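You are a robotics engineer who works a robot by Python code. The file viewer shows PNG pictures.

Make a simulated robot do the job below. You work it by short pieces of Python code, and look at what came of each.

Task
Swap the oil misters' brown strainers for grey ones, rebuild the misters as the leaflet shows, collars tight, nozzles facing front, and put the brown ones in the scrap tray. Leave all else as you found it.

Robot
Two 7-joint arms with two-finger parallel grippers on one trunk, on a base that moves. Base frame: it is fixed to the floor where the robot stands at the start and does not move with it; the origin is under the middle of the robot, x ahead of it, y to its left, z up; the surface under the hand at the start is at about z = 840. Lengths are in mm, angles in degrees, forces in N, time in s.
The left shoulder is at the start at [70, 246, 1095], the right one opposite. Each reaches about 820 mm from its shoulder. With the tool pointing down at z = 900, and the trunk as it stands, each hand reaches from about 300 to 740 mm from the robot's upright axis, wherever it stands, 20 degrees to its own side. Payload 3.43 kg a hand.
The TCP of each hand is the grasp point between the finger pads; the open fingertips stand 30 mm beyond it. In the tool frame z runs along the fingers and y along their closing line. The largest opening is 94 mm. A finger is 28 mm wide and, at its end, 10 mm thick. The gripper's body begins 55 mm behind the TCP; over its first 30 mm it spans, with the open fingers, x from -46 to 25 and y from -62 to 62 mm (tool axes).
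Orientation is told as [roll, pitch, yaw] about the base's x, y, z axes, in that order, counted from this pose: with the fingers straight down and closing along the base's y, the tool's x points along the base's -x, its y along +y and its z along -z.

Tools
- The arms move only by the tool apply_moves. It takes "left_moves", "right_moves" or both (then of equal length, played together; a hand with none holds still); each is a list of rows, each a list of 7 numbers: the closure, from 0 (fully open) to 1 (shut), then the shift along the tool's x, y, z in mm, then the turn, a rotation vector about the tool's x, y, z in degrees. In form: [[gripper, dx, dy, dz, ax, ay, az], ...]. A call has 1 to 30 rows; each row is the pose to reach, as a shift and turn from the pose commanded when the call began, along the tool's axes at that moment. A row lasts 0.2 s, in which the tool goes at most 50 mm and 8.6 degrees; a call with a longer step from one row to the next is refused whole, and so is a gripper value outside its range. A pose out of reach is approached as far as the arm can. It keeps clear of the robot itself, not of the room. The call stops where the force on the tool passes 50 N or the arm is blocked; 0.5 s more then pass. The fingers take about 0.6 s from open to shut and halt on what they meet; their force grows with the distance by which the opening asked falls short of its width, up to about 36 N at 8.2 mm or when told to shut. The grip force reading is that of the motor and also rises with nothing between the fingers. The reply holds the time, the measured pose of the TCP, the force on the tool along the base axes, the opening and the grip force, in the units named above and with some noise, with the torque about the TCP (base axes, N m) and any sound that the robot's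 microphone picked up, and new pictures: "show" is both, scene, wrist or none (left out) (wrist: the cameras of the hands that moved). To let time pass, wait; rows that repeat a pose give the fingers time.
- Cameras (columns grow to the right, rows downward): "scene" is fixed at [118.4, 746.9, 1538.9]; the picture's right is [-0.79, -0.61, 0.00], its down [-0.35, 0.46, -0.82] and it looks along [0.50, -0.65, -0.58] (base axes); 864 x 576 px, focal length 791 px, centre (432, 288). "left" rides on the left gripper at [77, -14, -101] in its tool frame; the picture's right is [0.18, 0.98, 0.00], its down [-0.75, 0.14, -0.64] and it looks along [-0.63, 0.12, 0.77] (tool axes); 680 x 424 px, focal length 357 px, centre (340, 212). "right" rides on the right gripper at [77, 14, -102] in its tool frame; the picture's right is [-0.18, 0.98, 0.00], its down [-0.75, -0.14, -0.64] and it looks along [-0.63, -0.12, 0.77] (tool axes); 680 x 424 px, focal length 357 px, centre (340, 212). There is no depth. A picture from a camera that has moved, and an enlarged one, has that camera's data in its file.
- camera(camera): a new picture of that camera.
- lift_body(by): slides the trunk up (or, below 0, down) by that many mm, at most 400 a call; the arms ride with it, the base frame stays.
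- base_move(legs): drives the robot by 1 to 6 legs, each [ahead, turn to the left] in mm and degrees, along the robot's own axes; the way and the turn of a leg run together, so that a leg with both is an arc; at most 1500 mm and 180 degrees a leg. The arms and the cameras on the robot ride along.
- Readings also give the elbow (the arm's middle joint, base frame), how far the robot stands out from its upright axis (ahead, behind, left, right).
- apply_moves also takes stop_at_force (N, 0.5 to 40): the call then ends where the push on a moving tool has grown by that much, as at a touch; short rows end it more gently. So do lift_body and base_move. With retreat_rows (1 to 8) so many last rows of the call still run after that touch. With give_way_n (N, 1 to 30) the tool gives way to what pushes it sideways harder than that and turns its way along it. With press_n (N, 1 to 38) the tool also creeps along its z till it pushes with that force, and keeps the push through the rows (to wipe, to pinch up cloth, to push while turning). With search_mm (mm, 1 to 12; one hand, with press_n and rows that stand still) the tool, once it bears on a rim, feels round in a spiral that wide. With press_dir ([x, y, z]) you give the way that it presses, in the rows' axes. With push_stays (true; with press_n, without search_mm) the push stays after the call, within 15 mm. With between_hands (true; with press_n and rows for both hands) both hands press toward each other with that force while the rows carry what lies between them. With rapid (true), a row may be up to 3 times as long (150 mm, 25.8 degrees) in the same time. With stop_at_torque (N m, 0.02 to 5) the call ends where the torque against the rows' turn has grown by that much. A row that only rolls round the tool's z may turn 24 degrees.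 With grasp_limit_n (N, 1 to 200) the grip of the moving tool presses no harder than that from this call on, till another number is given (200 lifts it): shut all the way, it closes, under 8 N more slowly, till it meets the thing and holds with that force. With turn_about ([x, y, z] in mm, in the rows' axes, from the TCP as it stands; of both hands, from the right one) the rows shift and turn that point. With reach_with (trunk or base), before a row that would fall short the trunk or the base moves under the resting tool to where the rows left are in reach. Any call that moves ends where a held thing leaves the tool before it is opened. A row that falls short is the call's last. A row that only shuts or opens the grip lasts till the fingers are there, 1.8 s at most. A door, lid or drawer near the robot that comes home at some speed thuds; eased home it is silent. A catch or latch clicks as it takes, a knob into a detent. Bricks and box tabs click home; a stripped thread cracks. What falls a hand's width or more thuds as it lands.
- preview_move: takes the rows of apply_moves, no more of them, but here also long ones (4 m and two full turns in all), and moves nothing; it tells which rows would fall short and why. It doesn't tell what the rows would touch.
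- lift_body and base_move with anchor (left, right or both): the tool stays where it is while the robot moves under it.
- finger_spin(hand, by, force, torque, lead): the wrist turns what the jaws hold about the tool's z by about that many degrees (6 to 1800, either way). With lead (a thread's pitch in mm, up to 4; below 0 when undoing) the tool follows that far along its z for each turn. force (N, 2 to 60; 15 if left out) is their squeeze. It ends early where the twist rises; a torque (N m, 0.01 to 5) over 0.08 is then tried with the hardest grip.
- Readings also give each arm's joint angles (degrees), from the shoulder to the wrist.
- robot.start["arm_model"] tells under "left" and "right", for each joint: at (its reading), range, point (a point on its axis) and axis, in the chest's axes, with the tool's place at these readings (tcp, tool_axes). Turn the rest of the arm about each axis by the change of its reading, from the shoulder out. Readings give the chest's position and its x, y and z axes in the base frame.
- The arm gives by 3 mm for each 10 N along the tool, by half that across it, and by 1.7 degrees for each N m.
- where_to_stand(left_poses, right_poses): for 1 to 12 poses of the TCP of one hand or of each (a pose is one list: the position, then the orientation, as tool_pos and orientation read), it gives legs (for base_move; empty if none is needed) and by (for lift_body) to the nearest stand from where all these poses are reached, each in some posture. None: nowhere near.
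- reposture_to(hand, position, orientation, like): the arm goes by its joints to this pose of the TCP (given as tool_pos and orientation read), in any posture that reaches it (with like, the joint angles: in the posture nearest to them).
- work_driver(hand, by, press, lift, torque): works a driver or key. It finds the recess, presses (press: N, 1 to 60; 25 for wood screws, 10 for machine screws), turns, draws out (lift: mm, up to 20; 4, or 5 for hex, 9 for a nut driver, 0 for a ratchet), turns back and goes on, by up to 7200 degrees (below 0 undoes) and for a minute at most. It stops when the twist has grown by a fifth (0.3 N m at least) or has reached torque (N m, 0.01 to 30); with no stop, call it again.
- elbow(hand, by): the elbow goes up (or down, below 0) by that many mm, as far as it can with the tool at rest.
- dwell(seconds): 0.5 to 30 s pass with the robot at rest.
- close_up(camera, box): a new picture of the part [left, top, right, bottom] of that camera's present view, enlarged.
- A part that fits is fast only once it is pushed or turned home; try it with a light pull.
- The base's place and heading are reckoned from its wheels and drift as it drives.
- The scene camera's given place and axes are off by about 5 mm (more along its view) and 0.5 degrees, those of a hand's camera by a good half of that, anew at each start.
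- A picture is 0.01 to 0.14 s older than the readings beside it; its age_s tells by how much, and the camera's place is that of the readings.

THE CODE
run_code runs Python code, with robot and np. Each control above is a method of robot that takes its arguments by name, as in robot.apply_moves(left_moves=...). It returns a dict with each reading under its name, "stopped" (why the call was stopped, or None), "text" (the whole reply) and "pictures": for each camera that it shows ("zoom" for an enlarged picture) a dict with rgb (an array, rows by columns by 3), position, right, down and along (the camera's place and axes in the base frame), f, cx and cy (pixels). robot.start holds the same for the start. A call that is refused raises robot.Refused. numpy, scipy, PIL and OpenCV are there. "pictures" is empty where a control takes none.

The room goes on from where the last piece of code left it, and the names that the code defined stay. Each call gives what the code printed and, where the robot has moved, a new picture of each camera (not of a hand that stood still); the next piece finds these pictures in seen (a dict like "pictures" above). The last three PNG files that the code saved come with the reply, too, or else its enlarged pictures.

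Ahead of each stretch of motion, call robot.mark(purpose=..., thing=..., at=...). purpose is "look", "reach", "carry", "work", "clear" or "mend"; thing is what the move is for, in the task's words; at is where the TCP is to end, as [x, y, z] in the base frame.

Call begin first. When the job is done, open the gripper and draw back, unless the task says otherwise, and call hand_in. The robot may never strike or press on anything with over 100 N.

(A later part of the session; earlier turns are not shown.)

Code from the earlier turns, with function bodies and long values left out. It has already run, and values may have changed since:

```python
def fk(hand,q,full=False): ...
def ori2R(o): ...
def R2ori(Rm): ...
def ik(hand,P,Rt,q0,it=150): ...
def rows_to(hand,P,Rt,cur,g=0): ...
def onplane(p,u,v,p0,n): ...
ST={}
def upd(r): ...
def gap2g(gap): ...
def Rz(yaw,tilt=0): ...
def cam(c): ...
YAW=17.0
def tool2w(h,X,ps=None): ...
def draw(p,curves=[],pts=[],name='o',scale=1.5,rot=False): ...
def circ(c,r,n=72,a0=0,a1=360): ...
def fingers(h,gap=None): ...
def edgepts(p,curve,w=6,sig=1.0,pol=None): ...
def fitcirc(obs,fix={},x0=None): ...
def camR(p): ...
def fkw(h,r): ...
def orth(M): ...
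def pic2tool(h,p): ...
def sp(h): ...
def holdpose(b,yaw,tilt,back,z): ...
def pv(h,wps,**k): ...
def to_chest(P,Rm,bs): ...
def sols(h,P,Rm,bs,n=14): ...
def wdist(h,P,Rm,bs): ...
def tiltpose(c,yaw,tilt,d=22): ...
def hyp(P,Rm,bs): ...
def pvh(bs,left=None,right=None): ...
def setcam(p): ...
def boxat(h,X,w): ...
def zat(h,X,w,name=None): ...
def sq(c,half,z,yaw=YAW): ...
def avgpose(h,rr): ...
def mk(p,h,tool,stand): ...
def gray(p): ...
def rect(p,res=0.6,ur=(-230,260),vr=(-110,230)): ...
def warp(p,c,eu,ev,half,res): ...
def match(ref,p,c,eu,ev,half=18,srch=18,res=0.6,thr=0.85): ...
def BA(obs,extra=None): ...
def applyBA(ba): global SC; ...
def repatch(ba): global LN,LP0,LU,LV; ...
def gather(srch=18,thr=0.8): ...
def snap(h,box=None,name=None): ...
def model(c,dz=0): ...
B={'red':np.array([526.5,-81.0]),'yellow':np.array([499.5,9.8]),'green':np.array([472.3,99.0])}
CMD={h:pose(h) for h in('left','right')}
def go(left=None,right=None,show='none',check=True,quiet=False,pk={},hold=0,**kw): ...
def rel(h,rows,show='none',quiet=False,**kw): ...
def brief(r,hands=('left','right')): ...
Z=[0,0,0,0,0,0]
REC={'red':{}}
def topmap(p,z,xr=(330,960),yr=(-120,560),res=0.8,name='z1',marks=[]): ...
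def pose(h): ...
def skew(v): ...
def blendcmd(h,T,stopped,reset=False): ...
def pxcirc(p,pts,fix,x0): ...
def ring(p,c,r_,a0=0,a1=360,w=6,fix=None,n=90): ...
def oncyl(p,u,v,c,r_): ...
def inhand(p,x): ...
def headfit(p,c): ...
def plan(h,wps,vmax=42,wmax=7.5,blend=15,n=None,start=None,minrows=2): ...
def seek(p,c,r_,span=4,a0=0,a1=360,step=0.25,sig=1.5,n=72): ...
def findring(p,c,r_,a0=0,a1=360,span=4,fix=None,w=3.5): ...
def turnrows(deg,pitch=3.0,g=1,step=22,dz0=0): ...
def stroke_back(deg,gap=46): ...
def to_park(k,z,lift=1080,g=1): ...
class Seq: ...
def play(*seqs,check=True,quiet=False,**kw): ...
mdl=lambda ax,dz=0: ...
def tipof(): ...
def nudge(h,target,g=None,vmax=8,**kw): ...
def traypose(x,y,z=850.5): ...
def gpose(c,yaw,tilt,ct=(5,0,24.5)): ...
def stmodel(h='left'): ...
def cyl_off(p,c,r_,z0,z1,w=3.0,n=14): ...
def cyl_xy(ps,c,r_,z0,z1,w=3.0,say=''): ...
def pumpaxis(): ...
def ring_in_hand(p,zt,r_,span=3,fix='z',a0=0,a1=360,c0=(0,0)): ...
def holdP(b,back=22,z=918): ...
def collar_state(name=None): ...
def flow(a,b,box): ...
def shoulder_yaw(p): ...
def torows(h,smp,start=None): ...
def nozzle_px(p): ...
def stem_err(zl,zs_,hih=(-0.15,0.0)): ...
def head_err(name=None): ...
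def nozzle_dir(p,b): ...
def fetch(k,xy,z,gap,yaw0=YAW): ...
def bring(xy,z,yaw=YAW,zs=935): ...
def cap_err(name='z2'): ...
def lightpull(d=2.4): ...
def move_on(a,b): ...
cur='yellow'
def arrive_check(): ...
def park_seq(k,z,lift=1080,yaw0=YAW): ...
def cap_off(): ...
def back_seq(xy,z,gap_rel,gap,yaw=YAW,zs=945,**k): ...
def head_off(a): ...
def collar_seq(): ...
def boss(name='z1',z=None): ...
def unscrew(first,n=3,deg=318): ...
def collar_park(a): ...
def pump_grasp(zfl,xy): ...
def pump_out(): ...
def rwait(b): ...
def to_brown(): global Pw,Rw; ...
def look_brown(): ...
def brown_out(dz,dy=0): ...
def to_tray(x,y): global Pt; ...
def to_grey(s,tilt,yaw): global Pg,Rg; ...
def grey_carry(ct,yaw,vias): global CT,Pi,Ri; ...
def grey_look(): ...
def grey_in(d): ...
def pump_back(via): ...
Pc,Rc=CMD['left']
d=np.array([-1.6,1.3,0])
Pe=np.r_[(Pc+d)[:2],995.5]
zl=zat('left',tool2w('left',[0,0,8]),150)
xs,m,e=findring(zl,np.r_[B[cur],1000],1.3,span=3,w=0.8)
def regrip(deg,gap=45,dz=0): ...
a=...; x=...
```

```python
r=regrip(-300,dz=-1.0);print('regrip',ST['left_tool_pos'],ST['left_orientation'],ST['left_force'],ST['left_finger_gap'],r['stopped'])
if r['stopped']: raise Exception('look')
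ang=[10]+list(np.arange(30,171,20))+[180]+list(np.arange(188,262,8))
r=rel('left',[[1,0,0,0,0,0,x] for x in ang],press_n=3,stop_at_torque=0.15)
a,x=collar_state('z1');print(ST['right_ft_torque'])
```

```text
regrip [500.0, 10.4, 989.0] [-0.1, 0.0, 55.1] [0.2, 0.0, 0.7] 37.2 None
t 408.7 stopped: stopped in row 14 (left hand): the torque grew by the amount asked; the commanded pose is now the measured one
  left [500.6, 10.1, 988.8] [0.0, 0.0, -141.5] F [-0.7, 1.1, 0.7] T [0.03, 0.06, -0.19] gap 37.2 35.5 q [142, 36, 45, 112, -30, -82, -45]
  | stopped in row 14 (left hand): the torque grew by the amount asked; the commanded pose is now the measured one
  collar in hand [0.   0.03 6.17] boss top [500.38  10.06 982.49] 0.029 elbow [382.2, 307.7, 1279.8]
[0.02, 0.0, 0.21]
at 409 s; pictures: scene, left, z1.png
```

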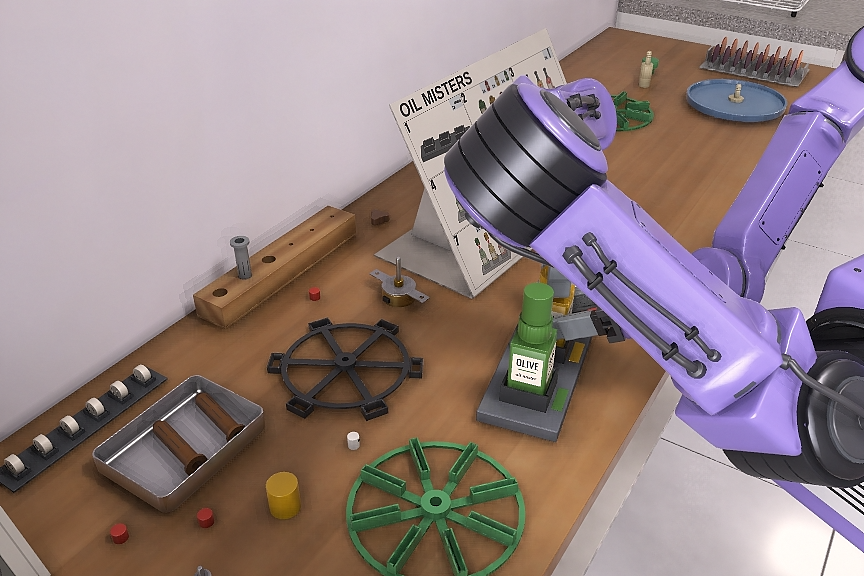

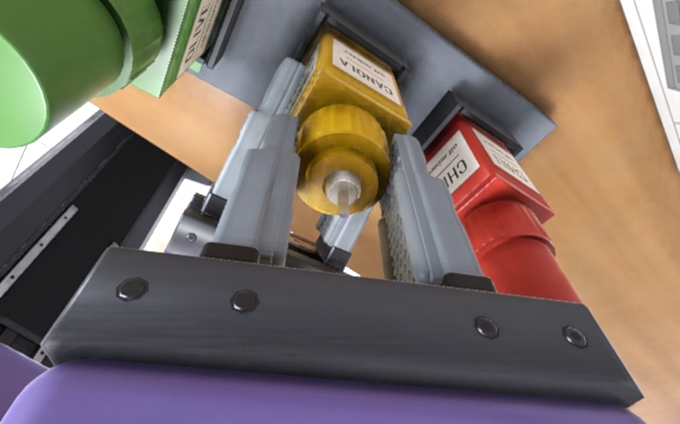

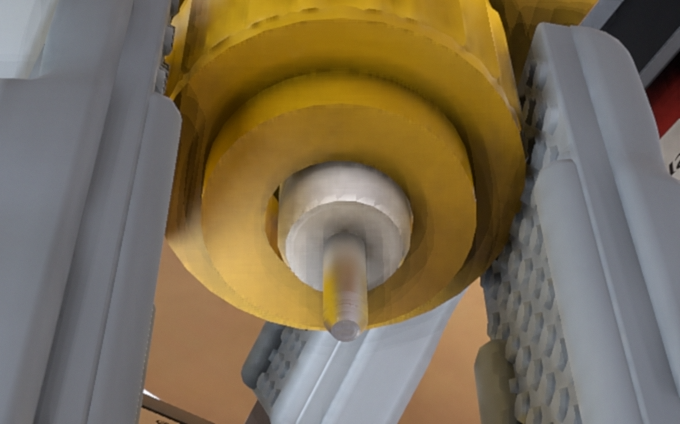

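```python
for i in range(6):
    tq=abs(ST['left_ft_torque'][2])
    if tq>0.55: break
    st=float(np.clip((0.62-tq)/0.055,1.5,5))
    r=rel('left',[[1,0,0,0,0,0,st/2],[1,0,0,0,0,0,st]],quiet=True)
    print(st,ST['left_orientation'],ST['left_ft_torque'],ST['right_ft_torque'],ST['left_force'],[l for l in r['text'].split('\n') if 'heard' in l])
a,x=collar_state('z1');REC[cur]['tight']=abs(ST['left_ft_torque'][2])
```

```text
5.0 [0.1, -0.2, -144.6] [0.01, -0.02, 0.29] [-0.01, 0.0, -0.26] [-0.2, -0.8, -1.3] []
5.0 [0.2, -0.1, -149.8] [0.07, -0.04, 0.41] [0.06, -0.03, -0.37] [0.8, 1.7, -0.1] []
3.8181818181818183 [0.2, -0.1, -153.6] [0.02, 0.02, 0.37] [0.05, 0.03, -0.37] [0.2, 0.1, -0.3] []
4.545454545454546 [0.2, 0.0, -158.3] [-0.04, 0.0, 0.2] [-0.03, 0.0, -0.2] [0.3, -0.3, -0.4] []
5.0 [0.0, 0.0, -162.8] [0.02, -0.02, 0.69] [0.02, -0.06, -0.53] [1.8, -0.1, 0.6] []
  collar in hand [-0.59  0.    6.4 ] boss top [500.01  10.08 981.87] 0.025 elbow [391.3, 318.2, 1260.5]
at 413 s; pictures: scene, left, z1.png
```

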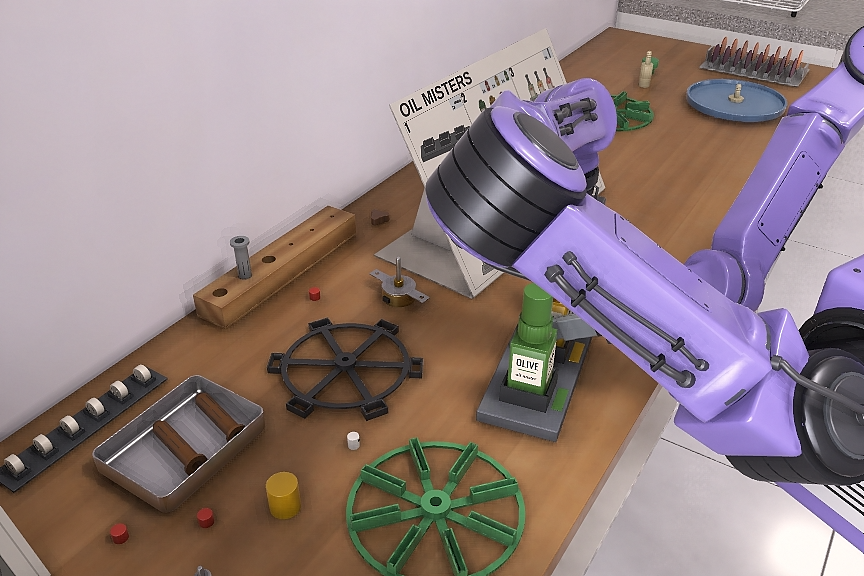

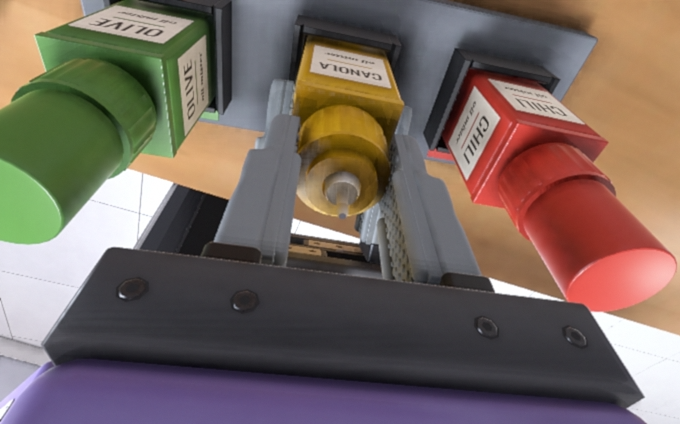

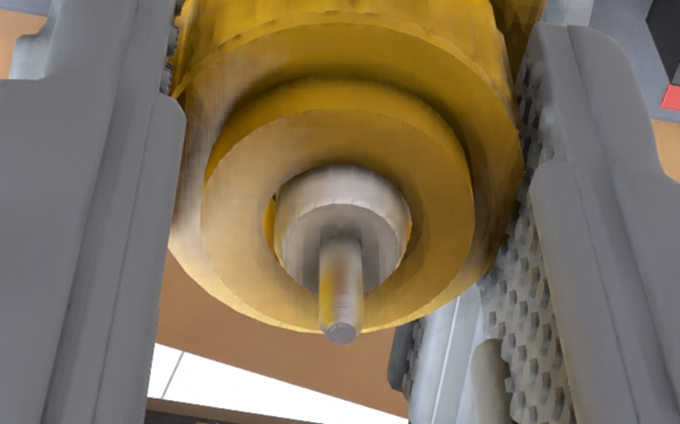

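```python
r=robot.dwell(seconds=0.6);upd(r);brief(r)
zl=zat('left',tool2w('left',[0,0,12]),130,'z1')
zr=snap('right',None,'z2')
```

```text
t 413.5 stopped: None
  left [501.0, 10.3, 988.7] [0.1, 0.0, -163.1] F [0.4, -0.4, 0.5] T [-0.01, 0.02, 0.47] gap 36.4 36.2 q [138, 38, 50, 112, -33, -87, -63]
  right [479.9, 4.5, 917.5] [0.0, -61.9, 15.8] F [-1.0, 2.2, 0.7] T [0.06, -0.01, -0.43] gap 49.5 36.1 q [113, 2, 60, 116, -136, -69, 134]
at 414 s; pictures: scene, z1.png, z2.png
```

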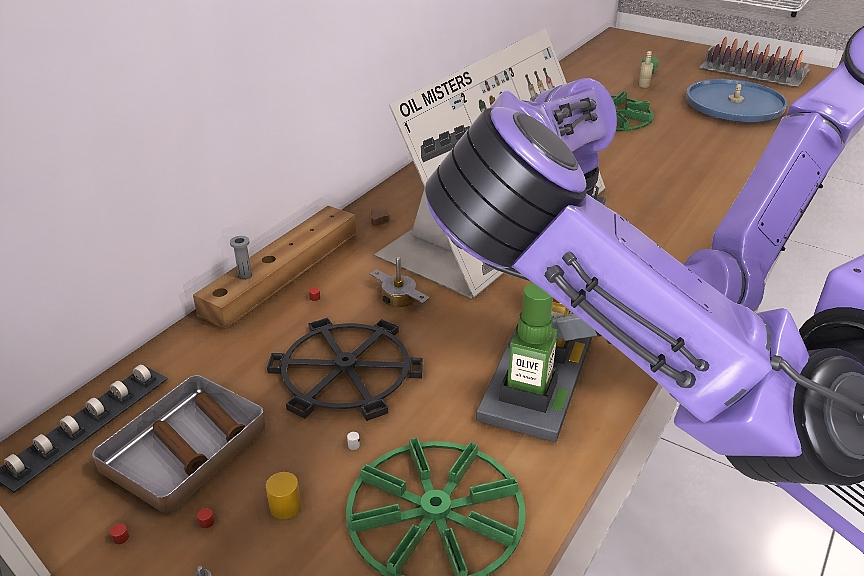

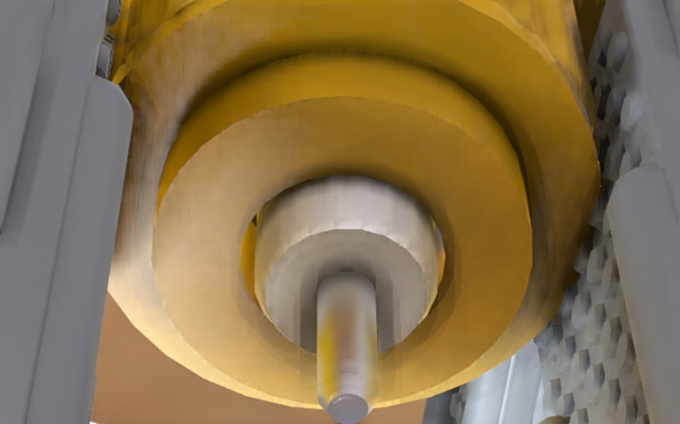

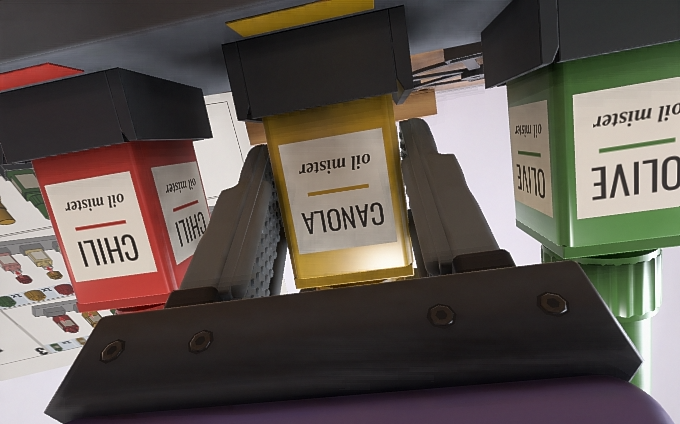

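```python
def release_and_fetch_head():
    global xstem
    hp=REC[cur]['head_park'][0][:2]
    robot.mark(purpose='clear',thing=cur+' mister collar',at=[*B[cur],1078])
    r=rel('left',[[gap2g(48)]+Z]*2,quiet=True);CMD['left']=pose('left')
    zl=zat('left',tool2w('left',[0,0,0]),150)
    xstem,m,e=findring(zl,np.r_[B[cur],1000],1.3,span=3,w=0.8);a,xb,m2=ring_in_hand(zl,pose('left')[0][2]-981.3,13.5,fix='z')
    print('  stem',xstem,m,'boss',xb,m2);draw(zl,[circ(xb[:3],xb[3]),circ(xstem[:3],xstem[3])],name='z1',scale=1)
    p,_=CMD['left'];y0=ST['left_orientation'][2];y0=y0-360 if y0>60 else y0
    f=lambda s:Rz(y0+(YAW-y0)*s);g=gap2g(48);g2=gap2g(26)
    L=Seq('left').mv((np.r_[p[:2],1040],f(.12),g),(np.r_[p[:2],1080],f(.25),g),([p[0]+45,max(p[1]+130,120) if p[1]<60 else p[1]+90,1090],f(.6),g2),(np.r_[hp+[0,-20],1000],f(.93),g2),(np.r_[hp,942],Rz(YAW),g2),(np.r_[hp,902],Rz(YAW),g2),wmax=8.2)
    print(len(L.smp))
    robot.mark(purpose='reach',thing=cur+' mister spray head',at=[*hp,877.3])
    r=play(L)
    zl=zat('left',np.r_[hp,855],110);x,m,e=findring(zl,np.r_[hp,857],6.85,span=3);print('  head',x,m,inhand(zl,x));draw(zl,[circ(x[:3],x[3])],name='z2',scale=1);return x
xh=release_and_fetch_head()
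```

```text
stem [ 501.87   10.53 1000.      1.28] 0.017521033398768093 boss [500.03   9.82 981.3   13.58] 0.0172189813799708
26
t 420.1 stopped: None
  left [594.6, 287.2, 902.2] [0.0, 0.0, 17.0] F [-0.6, -0.3, -0.5] T [-0.01, 0.01, -0.04] gap 26.3 0.0 q [148, 81, 26, 105, -54, -100, 87]
  elbows [316.5, 474.0, 1132.6] [268.4, -317.9, 1194.0]
  head [594.71 287.07 857.     6.89] 0.021506055934112034 [-0.06  0.04 44.62]
at 420 s; pictures: scene, left, z1.png, z2.png
```

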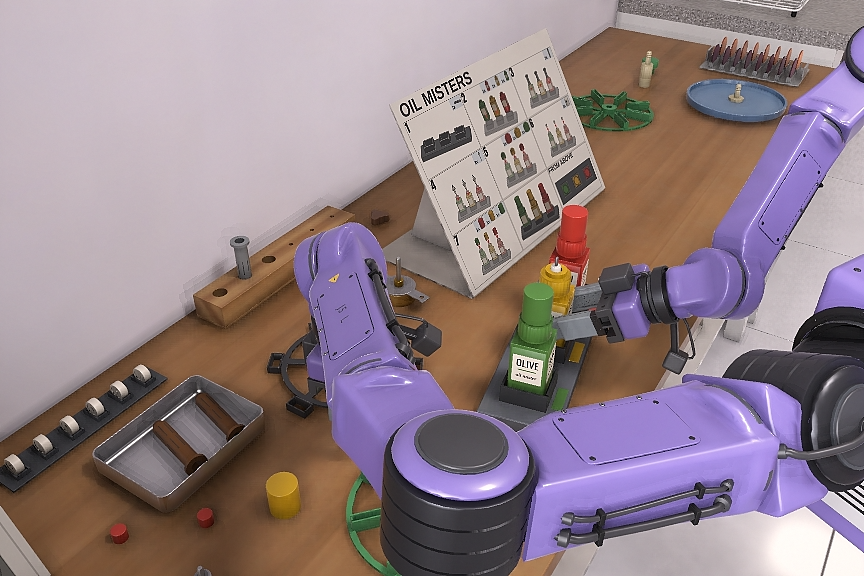

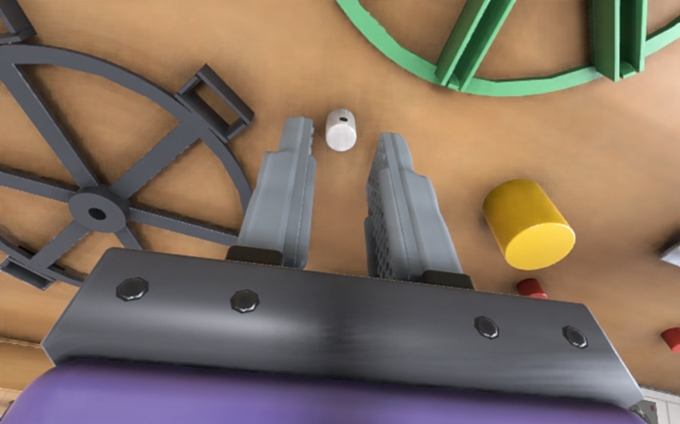

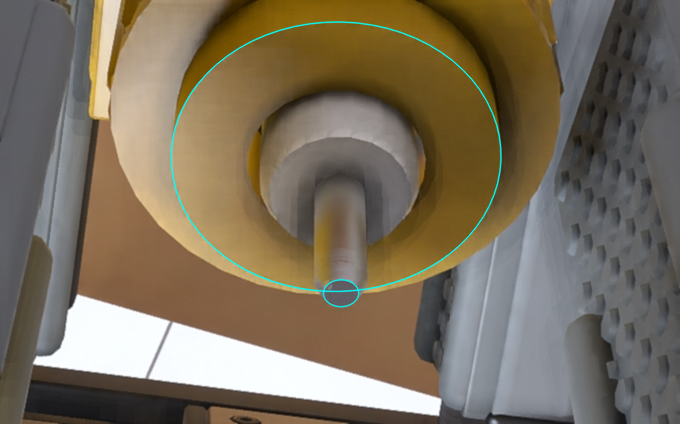

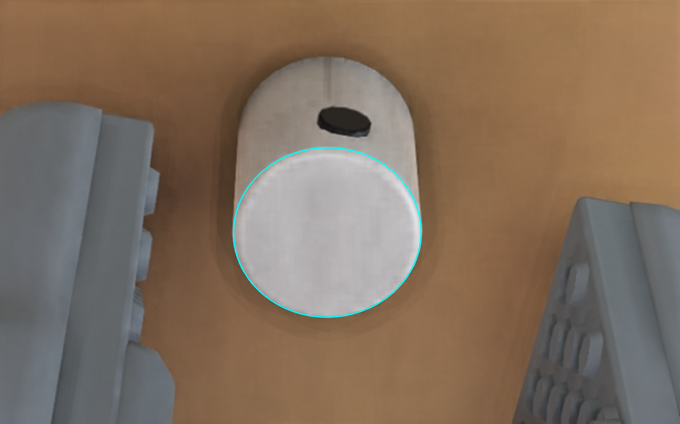

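```python
print({k:list(v.keys()) for k,v in REC.items()})
zs_=zat('scene',np.r_[B[cur],978],144)
draw(zs_,[circ(np.r_[B[cur],981.3],13.5),circ(np.r_[B[cur],975.3],19),circ(np.r_[B[cur],987],6.1),circ(np.r_[B[cur],1000],1.9),circ(np.r_[B['red'],975.3],19),circ(np.r_[B['red'],952.3],19),circ(np.r_[B[cur],952.3],19)],name='z1')
for k,v in REC['red'].items():
    if isinstance(v,dict) and 'collar' in k:
        P=v['tool'][0];print(k,P)
        xs_,m,e=findring(v,np.r_[B['red'],1000],1.3,span=3,w=0.8);a,xb,m2=ring_in_hand(v,P[2]-981.3,13.5,fix='r');print(xs_,m,xb,m2)
        draw(v,[circ(xb[:3],xb[3]),circ(xs_[:3],xs_[3])],name='z_'+k,scale=1)
```

```text
{'red': ['hold', 'cap', 'cappic', 'cap_park', 'head', 'headpic', 'headpic2', 'head_park', 'head_parkpic', 'collar', 'collarpic', 'collar_off', 'collarpic2', 'collar_park', 'pump', 'pumppic', 'pump_up', 'tight'], 'yellow': ['hold', 'cap', 'cap_park', 'head', 'headpic', 'head_park', 'collar_park', 'pump', 'tight']}
collarpic [527.82 -79.69 987.57]
[ 527.62  -79.15 1000.      1.28] 0.02905397125671416 [527.89 -80.4  981.47  13.5 ] 0.026510395101484008
collarpic2 [ 528.43  -79.91 1010.72]
[ 530.11  -78.31 1000.      1.88] 0.0587356963564174 [531.7  -82.88 981.23  13.5 ] 0.11312940140765271
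at 420 s; pictures: z1.png, z_collarpic.png, z_collarpic2.png
```

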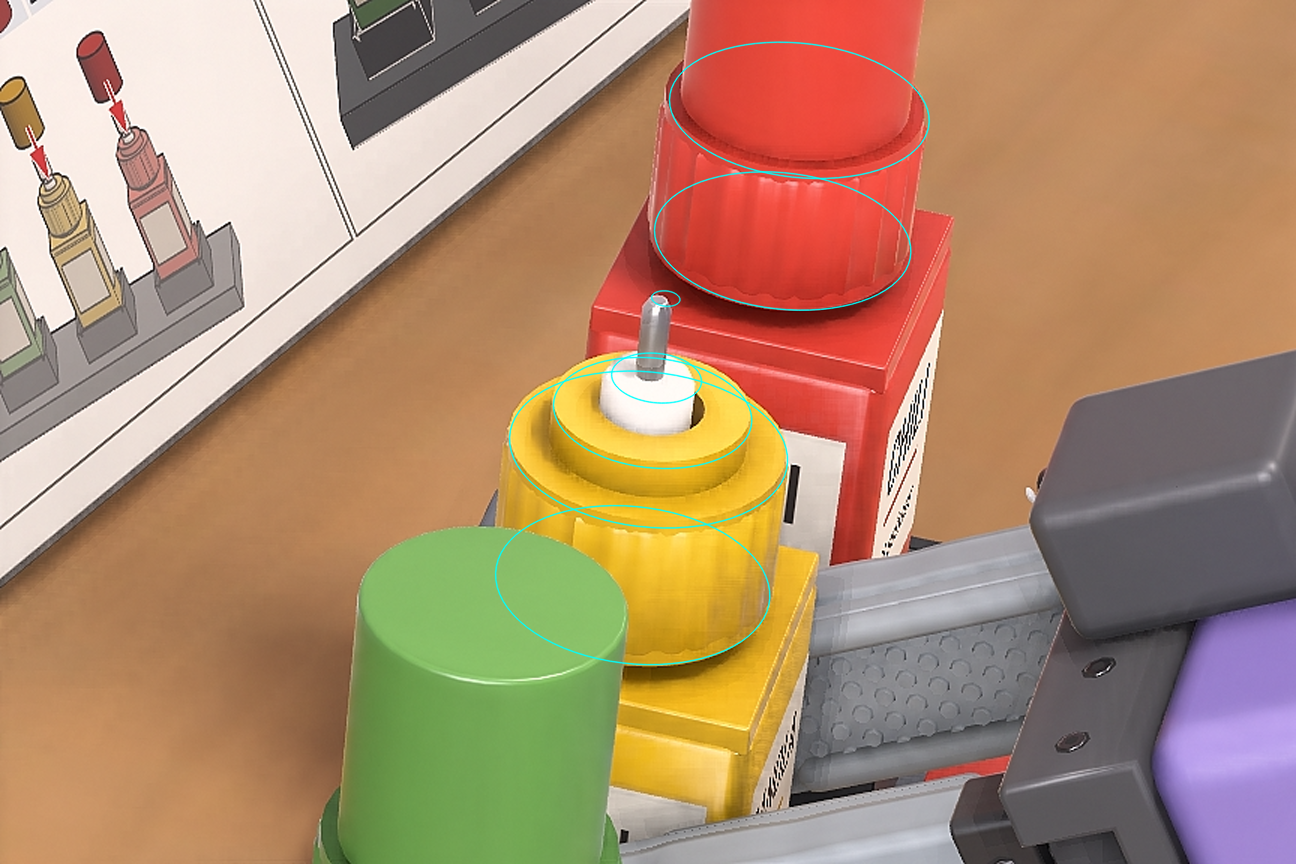

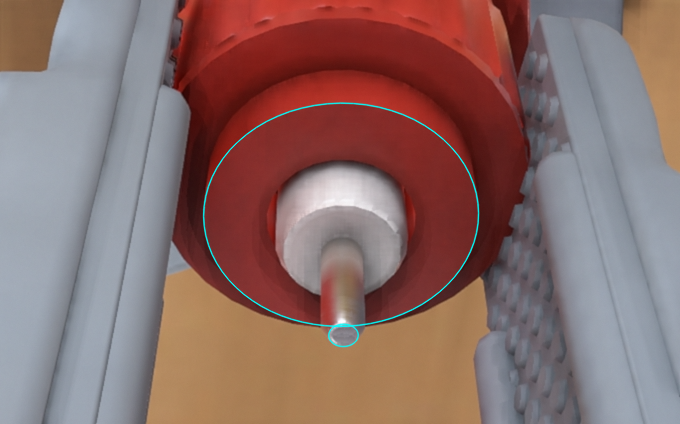

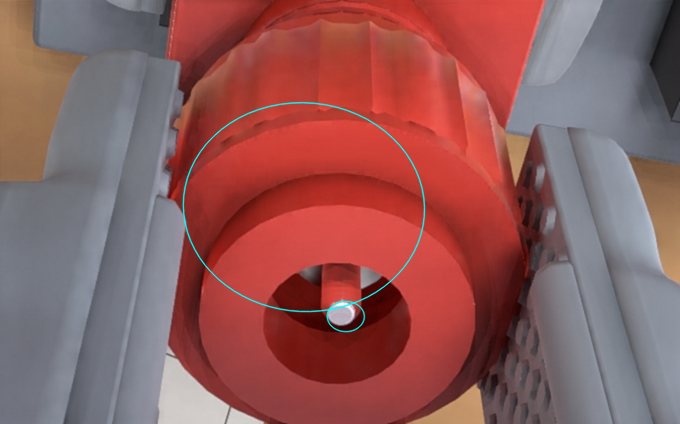

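```python
def grab_head(xh):
    global HIH
    Pc,Rc=CMD['left'];d=xh[:2]-pose('left')[0][:2]
    r=play(Seq('left').mv((np.r_[(Pc[:2]+d+xh[:2])/2,877.3],Rz(YAW),gap2g(24)),vmax=10),quiet=True)
    zl=zat('left',np.r_[xh[:2],853],110);x,m,e=findring(zl,np.r_[xh[:2],857],6.85,span=3);a=inhand(zl,x);print('  before',a,x,ST['left_tool_pos'])
    if abs(a[1])>2 or abs(a[0])>3: raise Exception('look')
    r=rel('left',[[1]+Z],grasp_limit_n=24)
    zl=zat('left',tool2w('left',[0,0,24]),110);HIH,x,m=ring_in_hand(zl,pose('left')[0][2]-857,6.85,c0=a[:2]);print('  head in hand',HIH,x,m);draw(zl,[circ(x[:3],x[3])],name='z1',scale=1)
grab_head(xh)
```

```text
before [-0.19 -0.81 19.47] [594.08 286.92 857.     6.87] [593.4, 287.6, 877.0]
t 423.0 stopped: None
  left [592.9, 287.3, 877.4] [0.0, 0.0, 17.0] F [0.0, -0.1, 0.0] T [0.01, -0.02, -0.04] gap 13.1 23.0 q [146, 81, 25, 105, -57, -94, 85]
  head in hand [-0.41 -0.17 20.13] [593.71 286.98 857.     6.9 ] 0.03592271551687798
at 423 s; pictures: scene, left, z1.png
```

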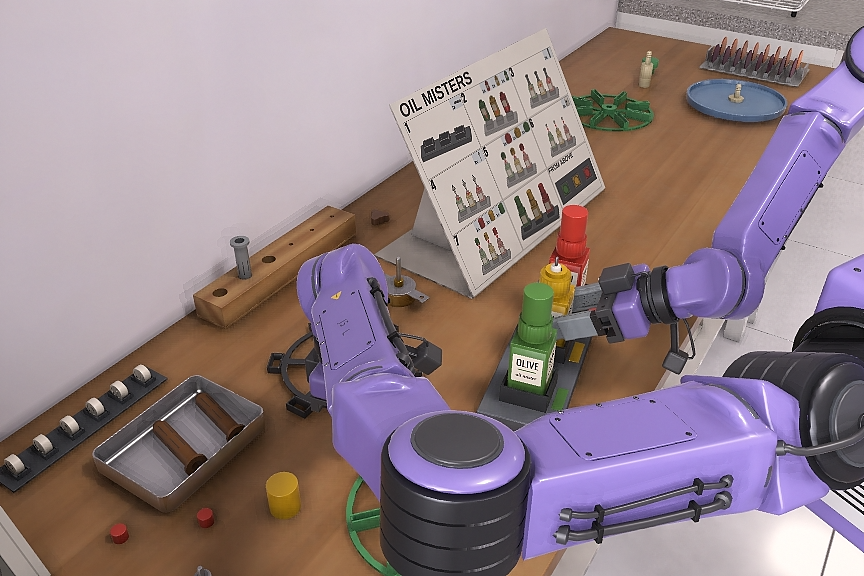

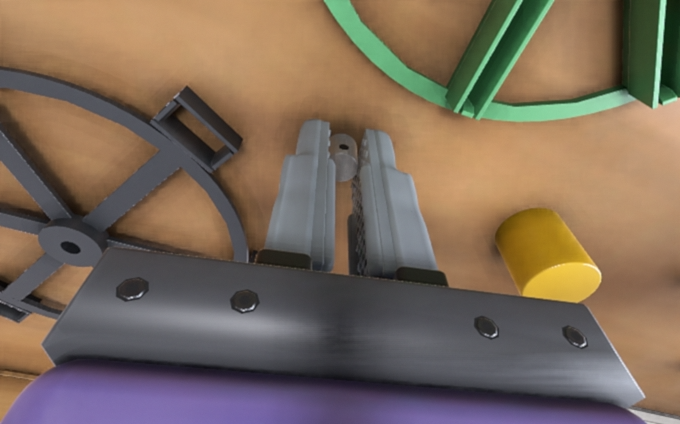

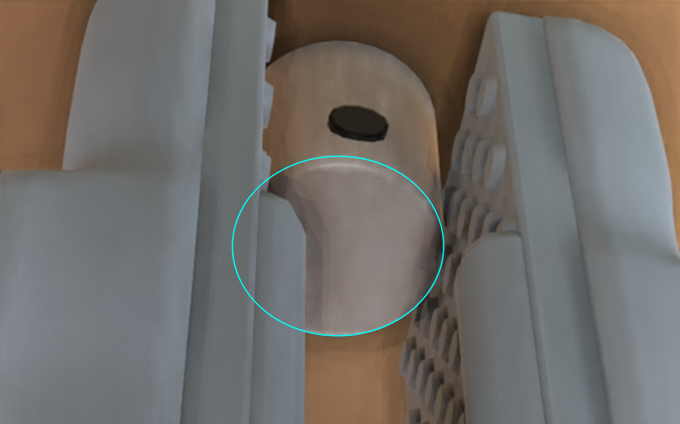

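```python
xy=np.array([501.1,10.4])-(Rz(YAW)@np.array([-0.3,0,0]))[:2]
robot.mark(purpose='carry',thing='yellow mister spray head',at=[*xy,1044])
r=play(bring(xy,1044))
err=head_err('z1')
```

```text
t 426.3 stopped: None
  left [500.2, 10.6, 1043.7] [0.0, 0.0, 17.0] F [-1.1, -0.1, 0.1] T [0.01, 0.0, 0.0] gap 13.1 22.6 q [147, 35, 46, 108, -22, -91, 114]
  elbows [361.8, 312.2, 1294.2] [268.4, -317.9, 1194.0]
  err [-1.93  1.96] left/scene 2.64 -0.84 fit 0.041 0.14000000000000012 0.020000000000000018 head z 1006.4945217826722
at 426 s; pictures: scene, left, z1.png, z3.png
```

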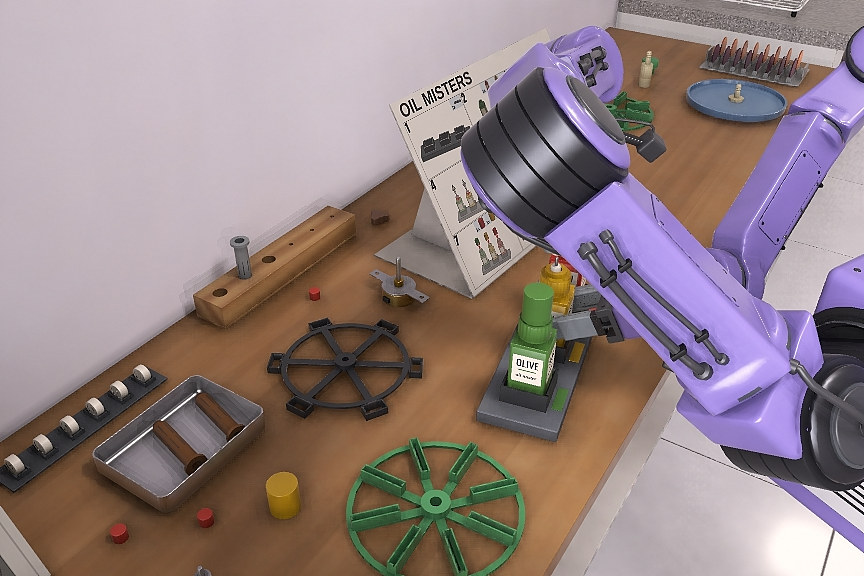

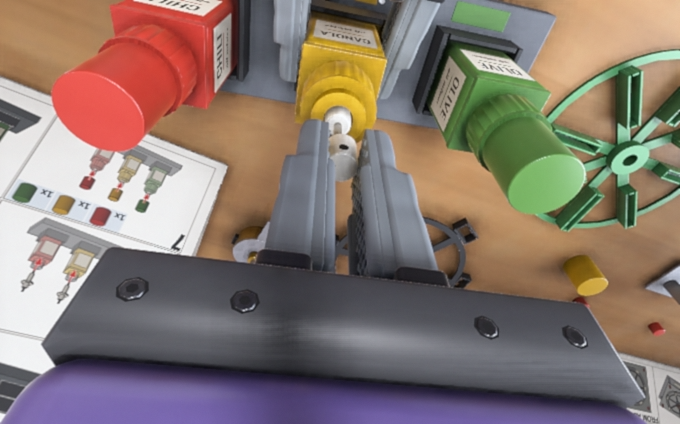

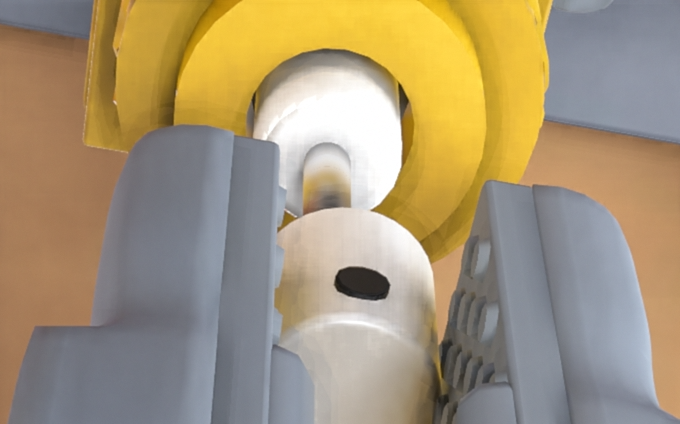

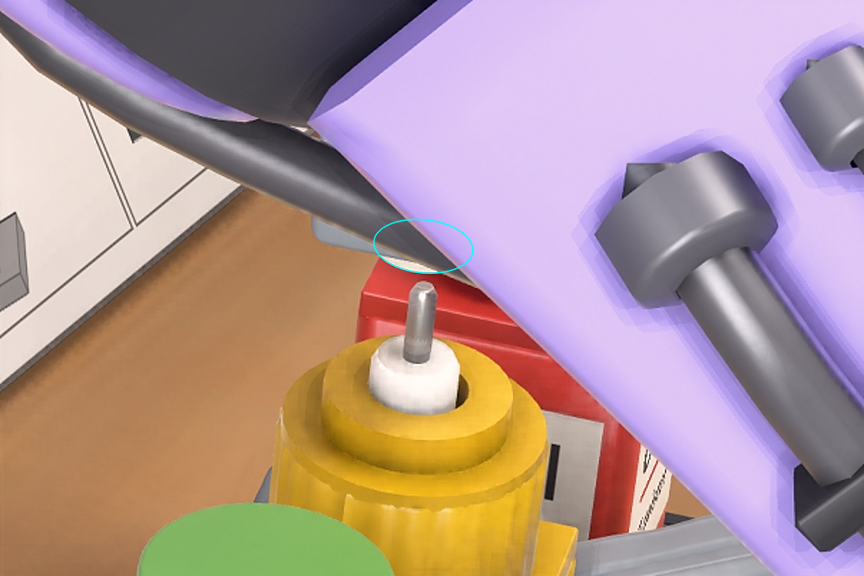

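```python
def head_err2(name='z1',c0=None):
    zl=zat('left',np.r_[B[cur],995],130);P,Rm=zl['tool'];c0=B[cur] if c0 is None else c0
    xb,m,e=findring(zl,np.r_[B[cur],981.5],13.5,a0=115,a1=265,span=2.5,fix={'z':981.5,'r':13.5})
    xp,m2,e=findring(zl,np.r_[c0,981.5],6.1,a0=130,a1=255,span=1.5,fix={'z':981.5,'r':6.1},w=2)
    o=cyl_off(zl,c0,1.95,987.5,991,w=1.6)
    hb=P+Rm@np.array([HIH[0],0,36.3]);xh_,m3,e=findring(zl,hb,6.95,a0=150,a1=260,span=1.5,fix={'z':hb[2],'r':6.95},w=2)
    print('  boss',xb,m,'\n  body',xp,m2,'\n  stem side',o,'\n  head bottom',xh_,m3,inhand(zl,xh_))
    st=np.array(c0)+o[0]*o[1]
    draw(zl,[circ(xb[:3],13.5),circ(xp[:3],6.1),circ(xh_[:3],6.95),circ(np.r_[st,987],1.95),circ(np.r_[st,991],1.95)],name=name)
    return xb,xp,st,xh_,o
xb,xp,st,xh_,o=head_err2(c0=np.array([501.1,10.4]))
print(st,pose('left')[0],CMD['left'][0])
```

```text
boss [500.87   9.57 981.5   13.5 ] 0.02350088164378583 
  body [499.82   9.01 981.5    6.1 ] 0.04950912282871478 
  stem side (array([-0.47,  0.88]), np.float64(-0.9199999999999995), np.float64(0.040000000000000036)) 
  head bottom [ 501.42   11.05 1007.2     6.95] 0.01670898661136455 [-0.75  0.01 36.3 ]
[501.53   9.59] [ 500.63   10.82 1043.49] [ 500.72   10.42 1043.87]
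at 426 s; pictures: z1.png
```

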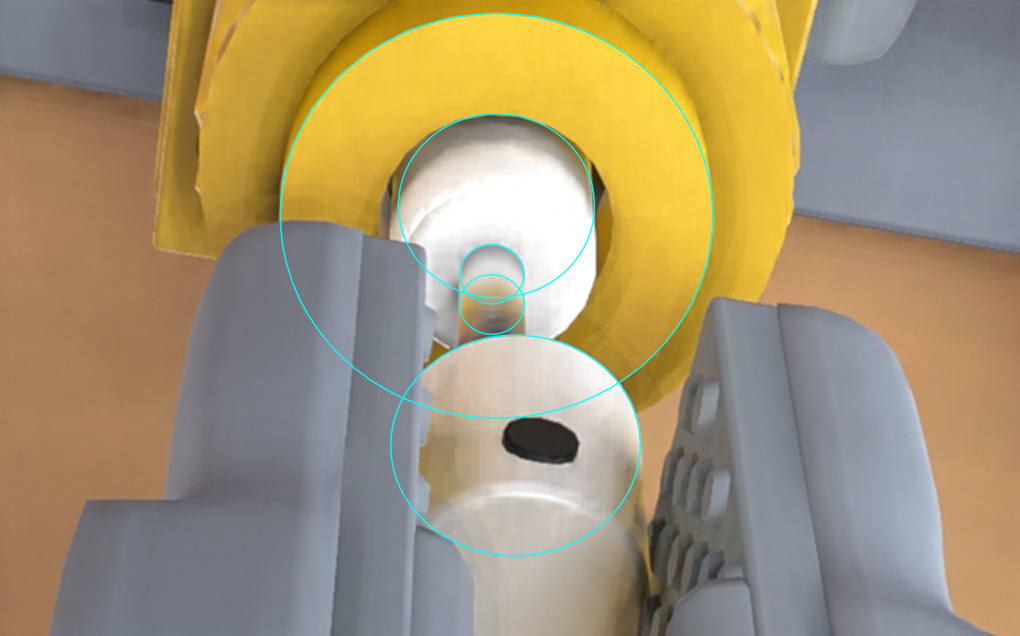

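```python
rel_stem=st-xb[:2]
Pc,Rc=CMD['left'];d=np.array([0.3,-1.35,0])
r=play(Seq('left').mv((np.r_[(Pc+d)[:2],1039.5],Rc,1),vmax=3))
def head_err3(name='z1'):
    zl=zat('left',np.r_[B[cur],992],130);P,Rm=zl['tool']
    xb,m,e=findring(zl,np.r_[B[cur],981.5],13.5,a0=115,a1=255,span=2.5,fix={'z':981.5,'r':13.5})
    hb=P+Rm@np.array([HIH[0]-0.1,0,36.3]);s=xb[:2]+rel_stem
    draw(zl,[circ(xb[:3],13.5),circ(hb,6.95),circ(np.r_[s,987],1.95)],name=name);print('  boss',xb,m,'err',s-hb[:2],'head z',hb[2]);return s-hb[:2]
err=head_err3();zs_=zat('scene',np.r_[B[cur],998],100,'z2')
```

```text
t 427.0 stopped: None
  left [500.8, 10.2, 1039.5] [0.0, 0.0, 17.0] F [0.3, -0.2, -0.6] T [-0.03, 0.0, 0.0] gap 13.1 22.8 q [147, 35, 46, 108, -22, -90, 114]
  elbows [364.6, 311.3, 1292.5] [268.4, -317.9, 1194.0]
  boss [500.75  10.03 981.5   13.5 ] 0.021912019004748373 err [-0.33  0.03] head z 1003.0098390929941
at 427 s; pictures: scene, left, z1.png, z2.png
```

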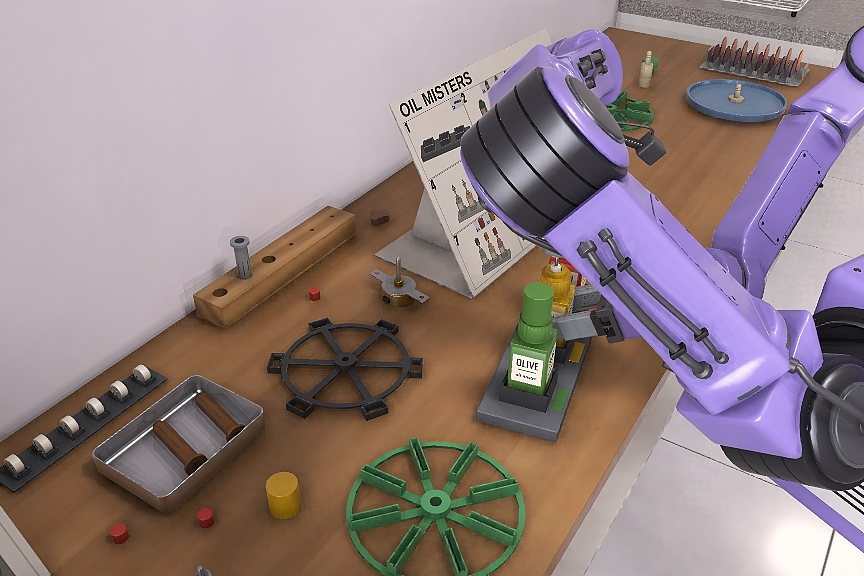

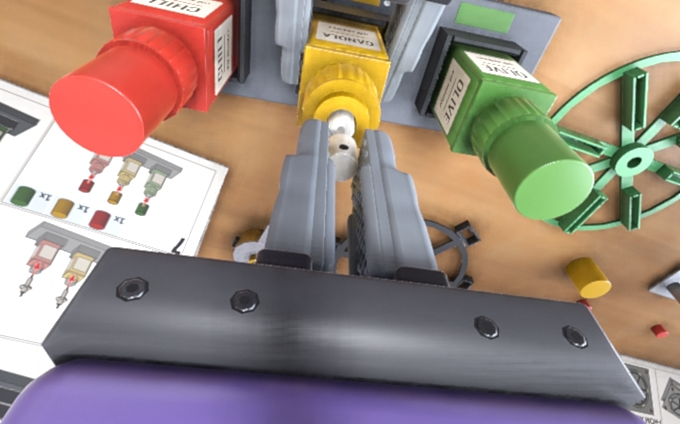

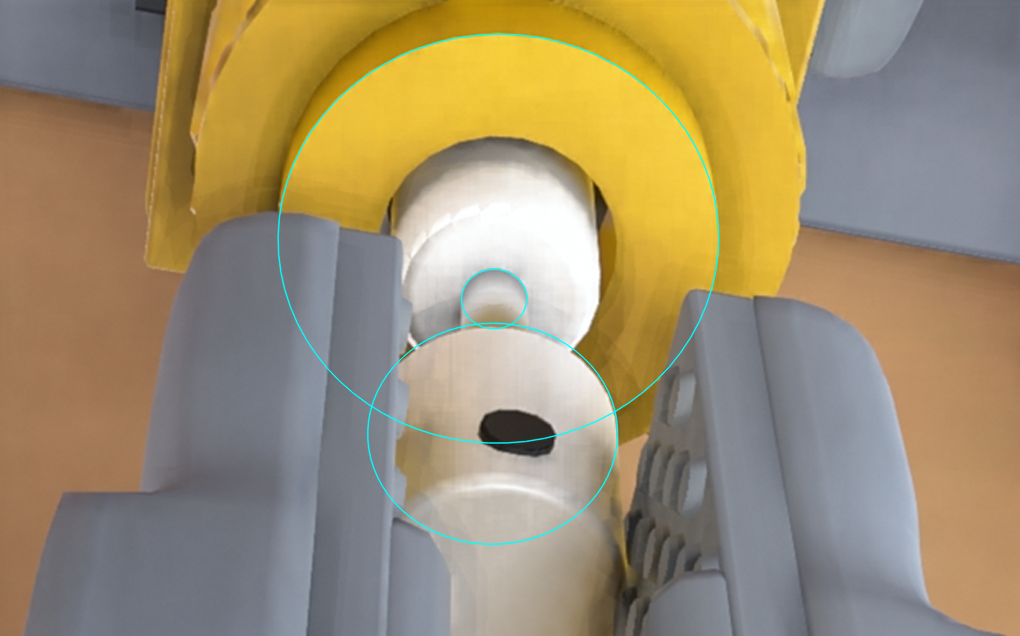

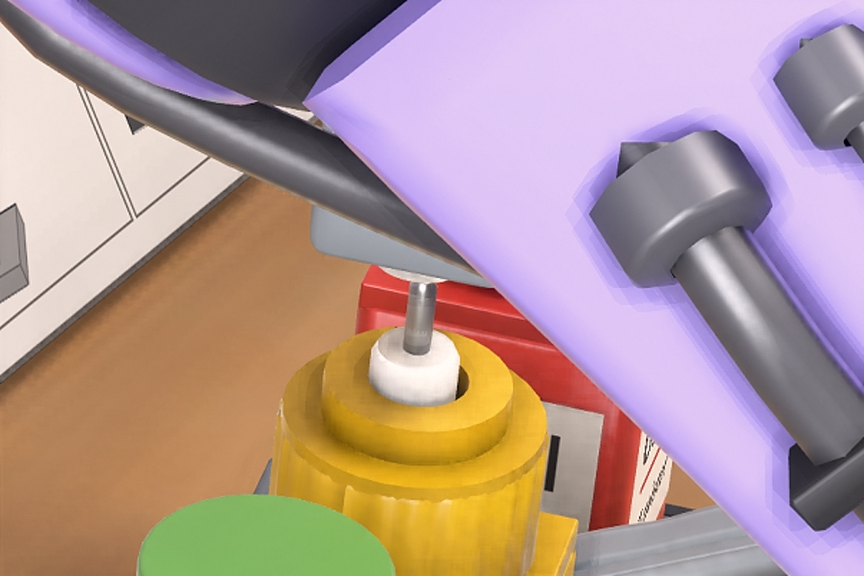

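```python
robot.mark(purpose='work',thing='yellow mister spray head, press on',at=[*xy,1028.5])
e=CMD['left'][1].T@np.r_[err,0]
r=rel('left',[[1,e[0],e[1],d,0,0,0] for d in np.arange(1.5,18.1,1.5)],stop_at_force=14)
zl=zat('left',np.r_[B[cur],992],130,'z1');zs_=zat('scene',np.r_[B[cur],998],100,'z2')
```

```text
t 429.7 stopped: None
  left [500.2, 9.8, 1028.1] [0.0, -0.1, 17.0] F [-1.1, 2.6, 11.7] T [0.08, -0.01, 0.0] gap 13.1 22.8 q [146, 35, 46, 109, -24, -88, 113]
  ( right [480.1, 4.0, 917.4] F [2.8, -2.2, 0.0] T [0.12, 0.06, -0.08] )
  | heard: snap
at 430 s; pictures: scene, left, z1.png, z2.png
```

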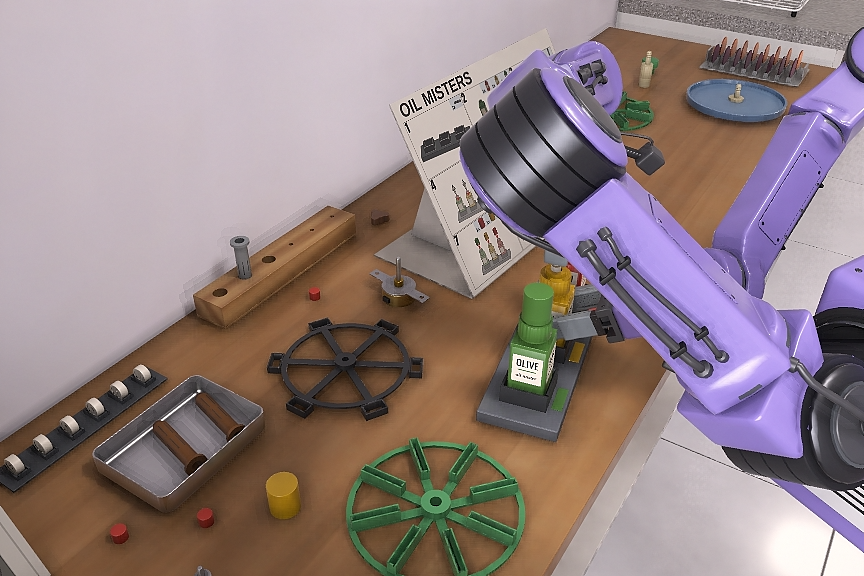

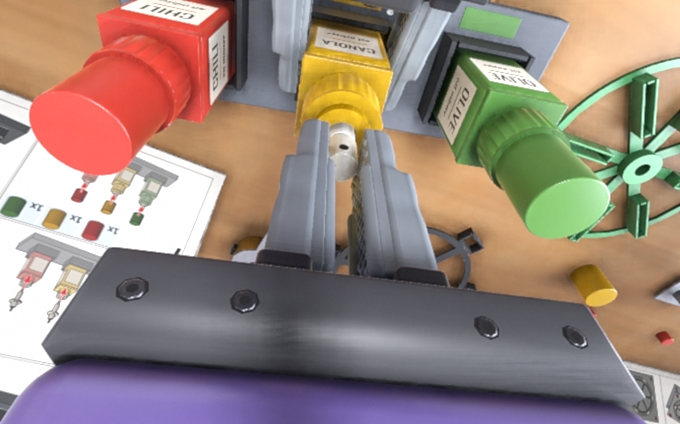

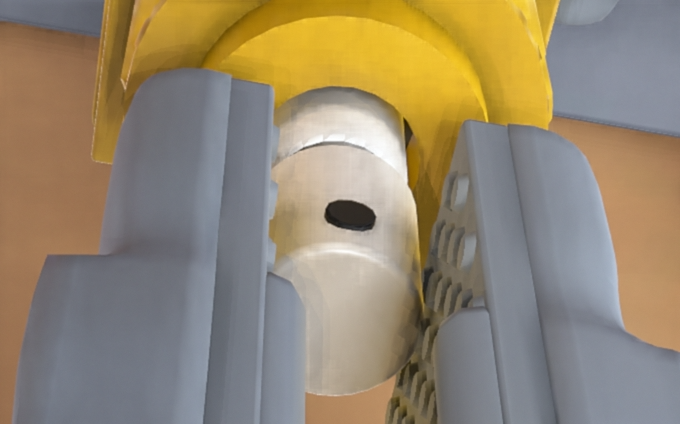

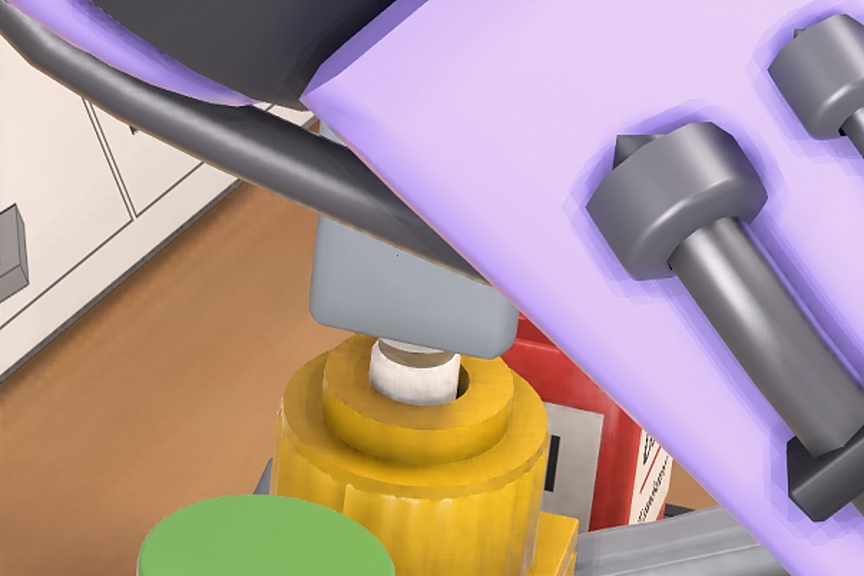

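```python
print(CMD['left'][0],pose('left')[0])
robot.mark(purpose='work',thing='yellow mister spray head, light pull',at=[*xy,1029])
box=boxat('left',tool2w('left',[0,0,45]),170);pa=snap('left',box)
r=rel('left',[[1,0,0,-d,0,0,0] for d in(2.5,5,6.5,6.5)],quiet=True);print(ST['left_tool_pos'],ST['left_force'])
for i in range(3):
    fz=r.get('left_mean force',ST['left_force'])[2] if r.get('left_mean force') is not None else ST['left_force'][2]
    if fz<-2.2: break
    d=float(np.clip((fz+3.2)*0.35,0.8,2.4))
    r=rel('left',[[1,0,0,-d,0,0,0]]*3,quiet=True);print(d,ST['left_tool_pos'],ST['left_force'],r.get('left_mean force'),[l for l in r['text'].split('\n') if 'heard' in l])
pb=snap('left',box,'z1');print(flow(pa,pb,(270,130,410,230)))
```

```text
[ 500.71    9.29 1021.57] [ 500.33    9.63 1027.88]
[500.2, 10.3, 1028.3] [0.1, 0.8, -1.6]
0.8 [500.9, 10.4, 1028.6] [-0.7, -0.8, -3.9] [-0.5, -0.31, -3.06] []
(0.995, array([-0.66, -0.5 ], dtype=float32))
at 431 s; pictures: scene, z1.png
```

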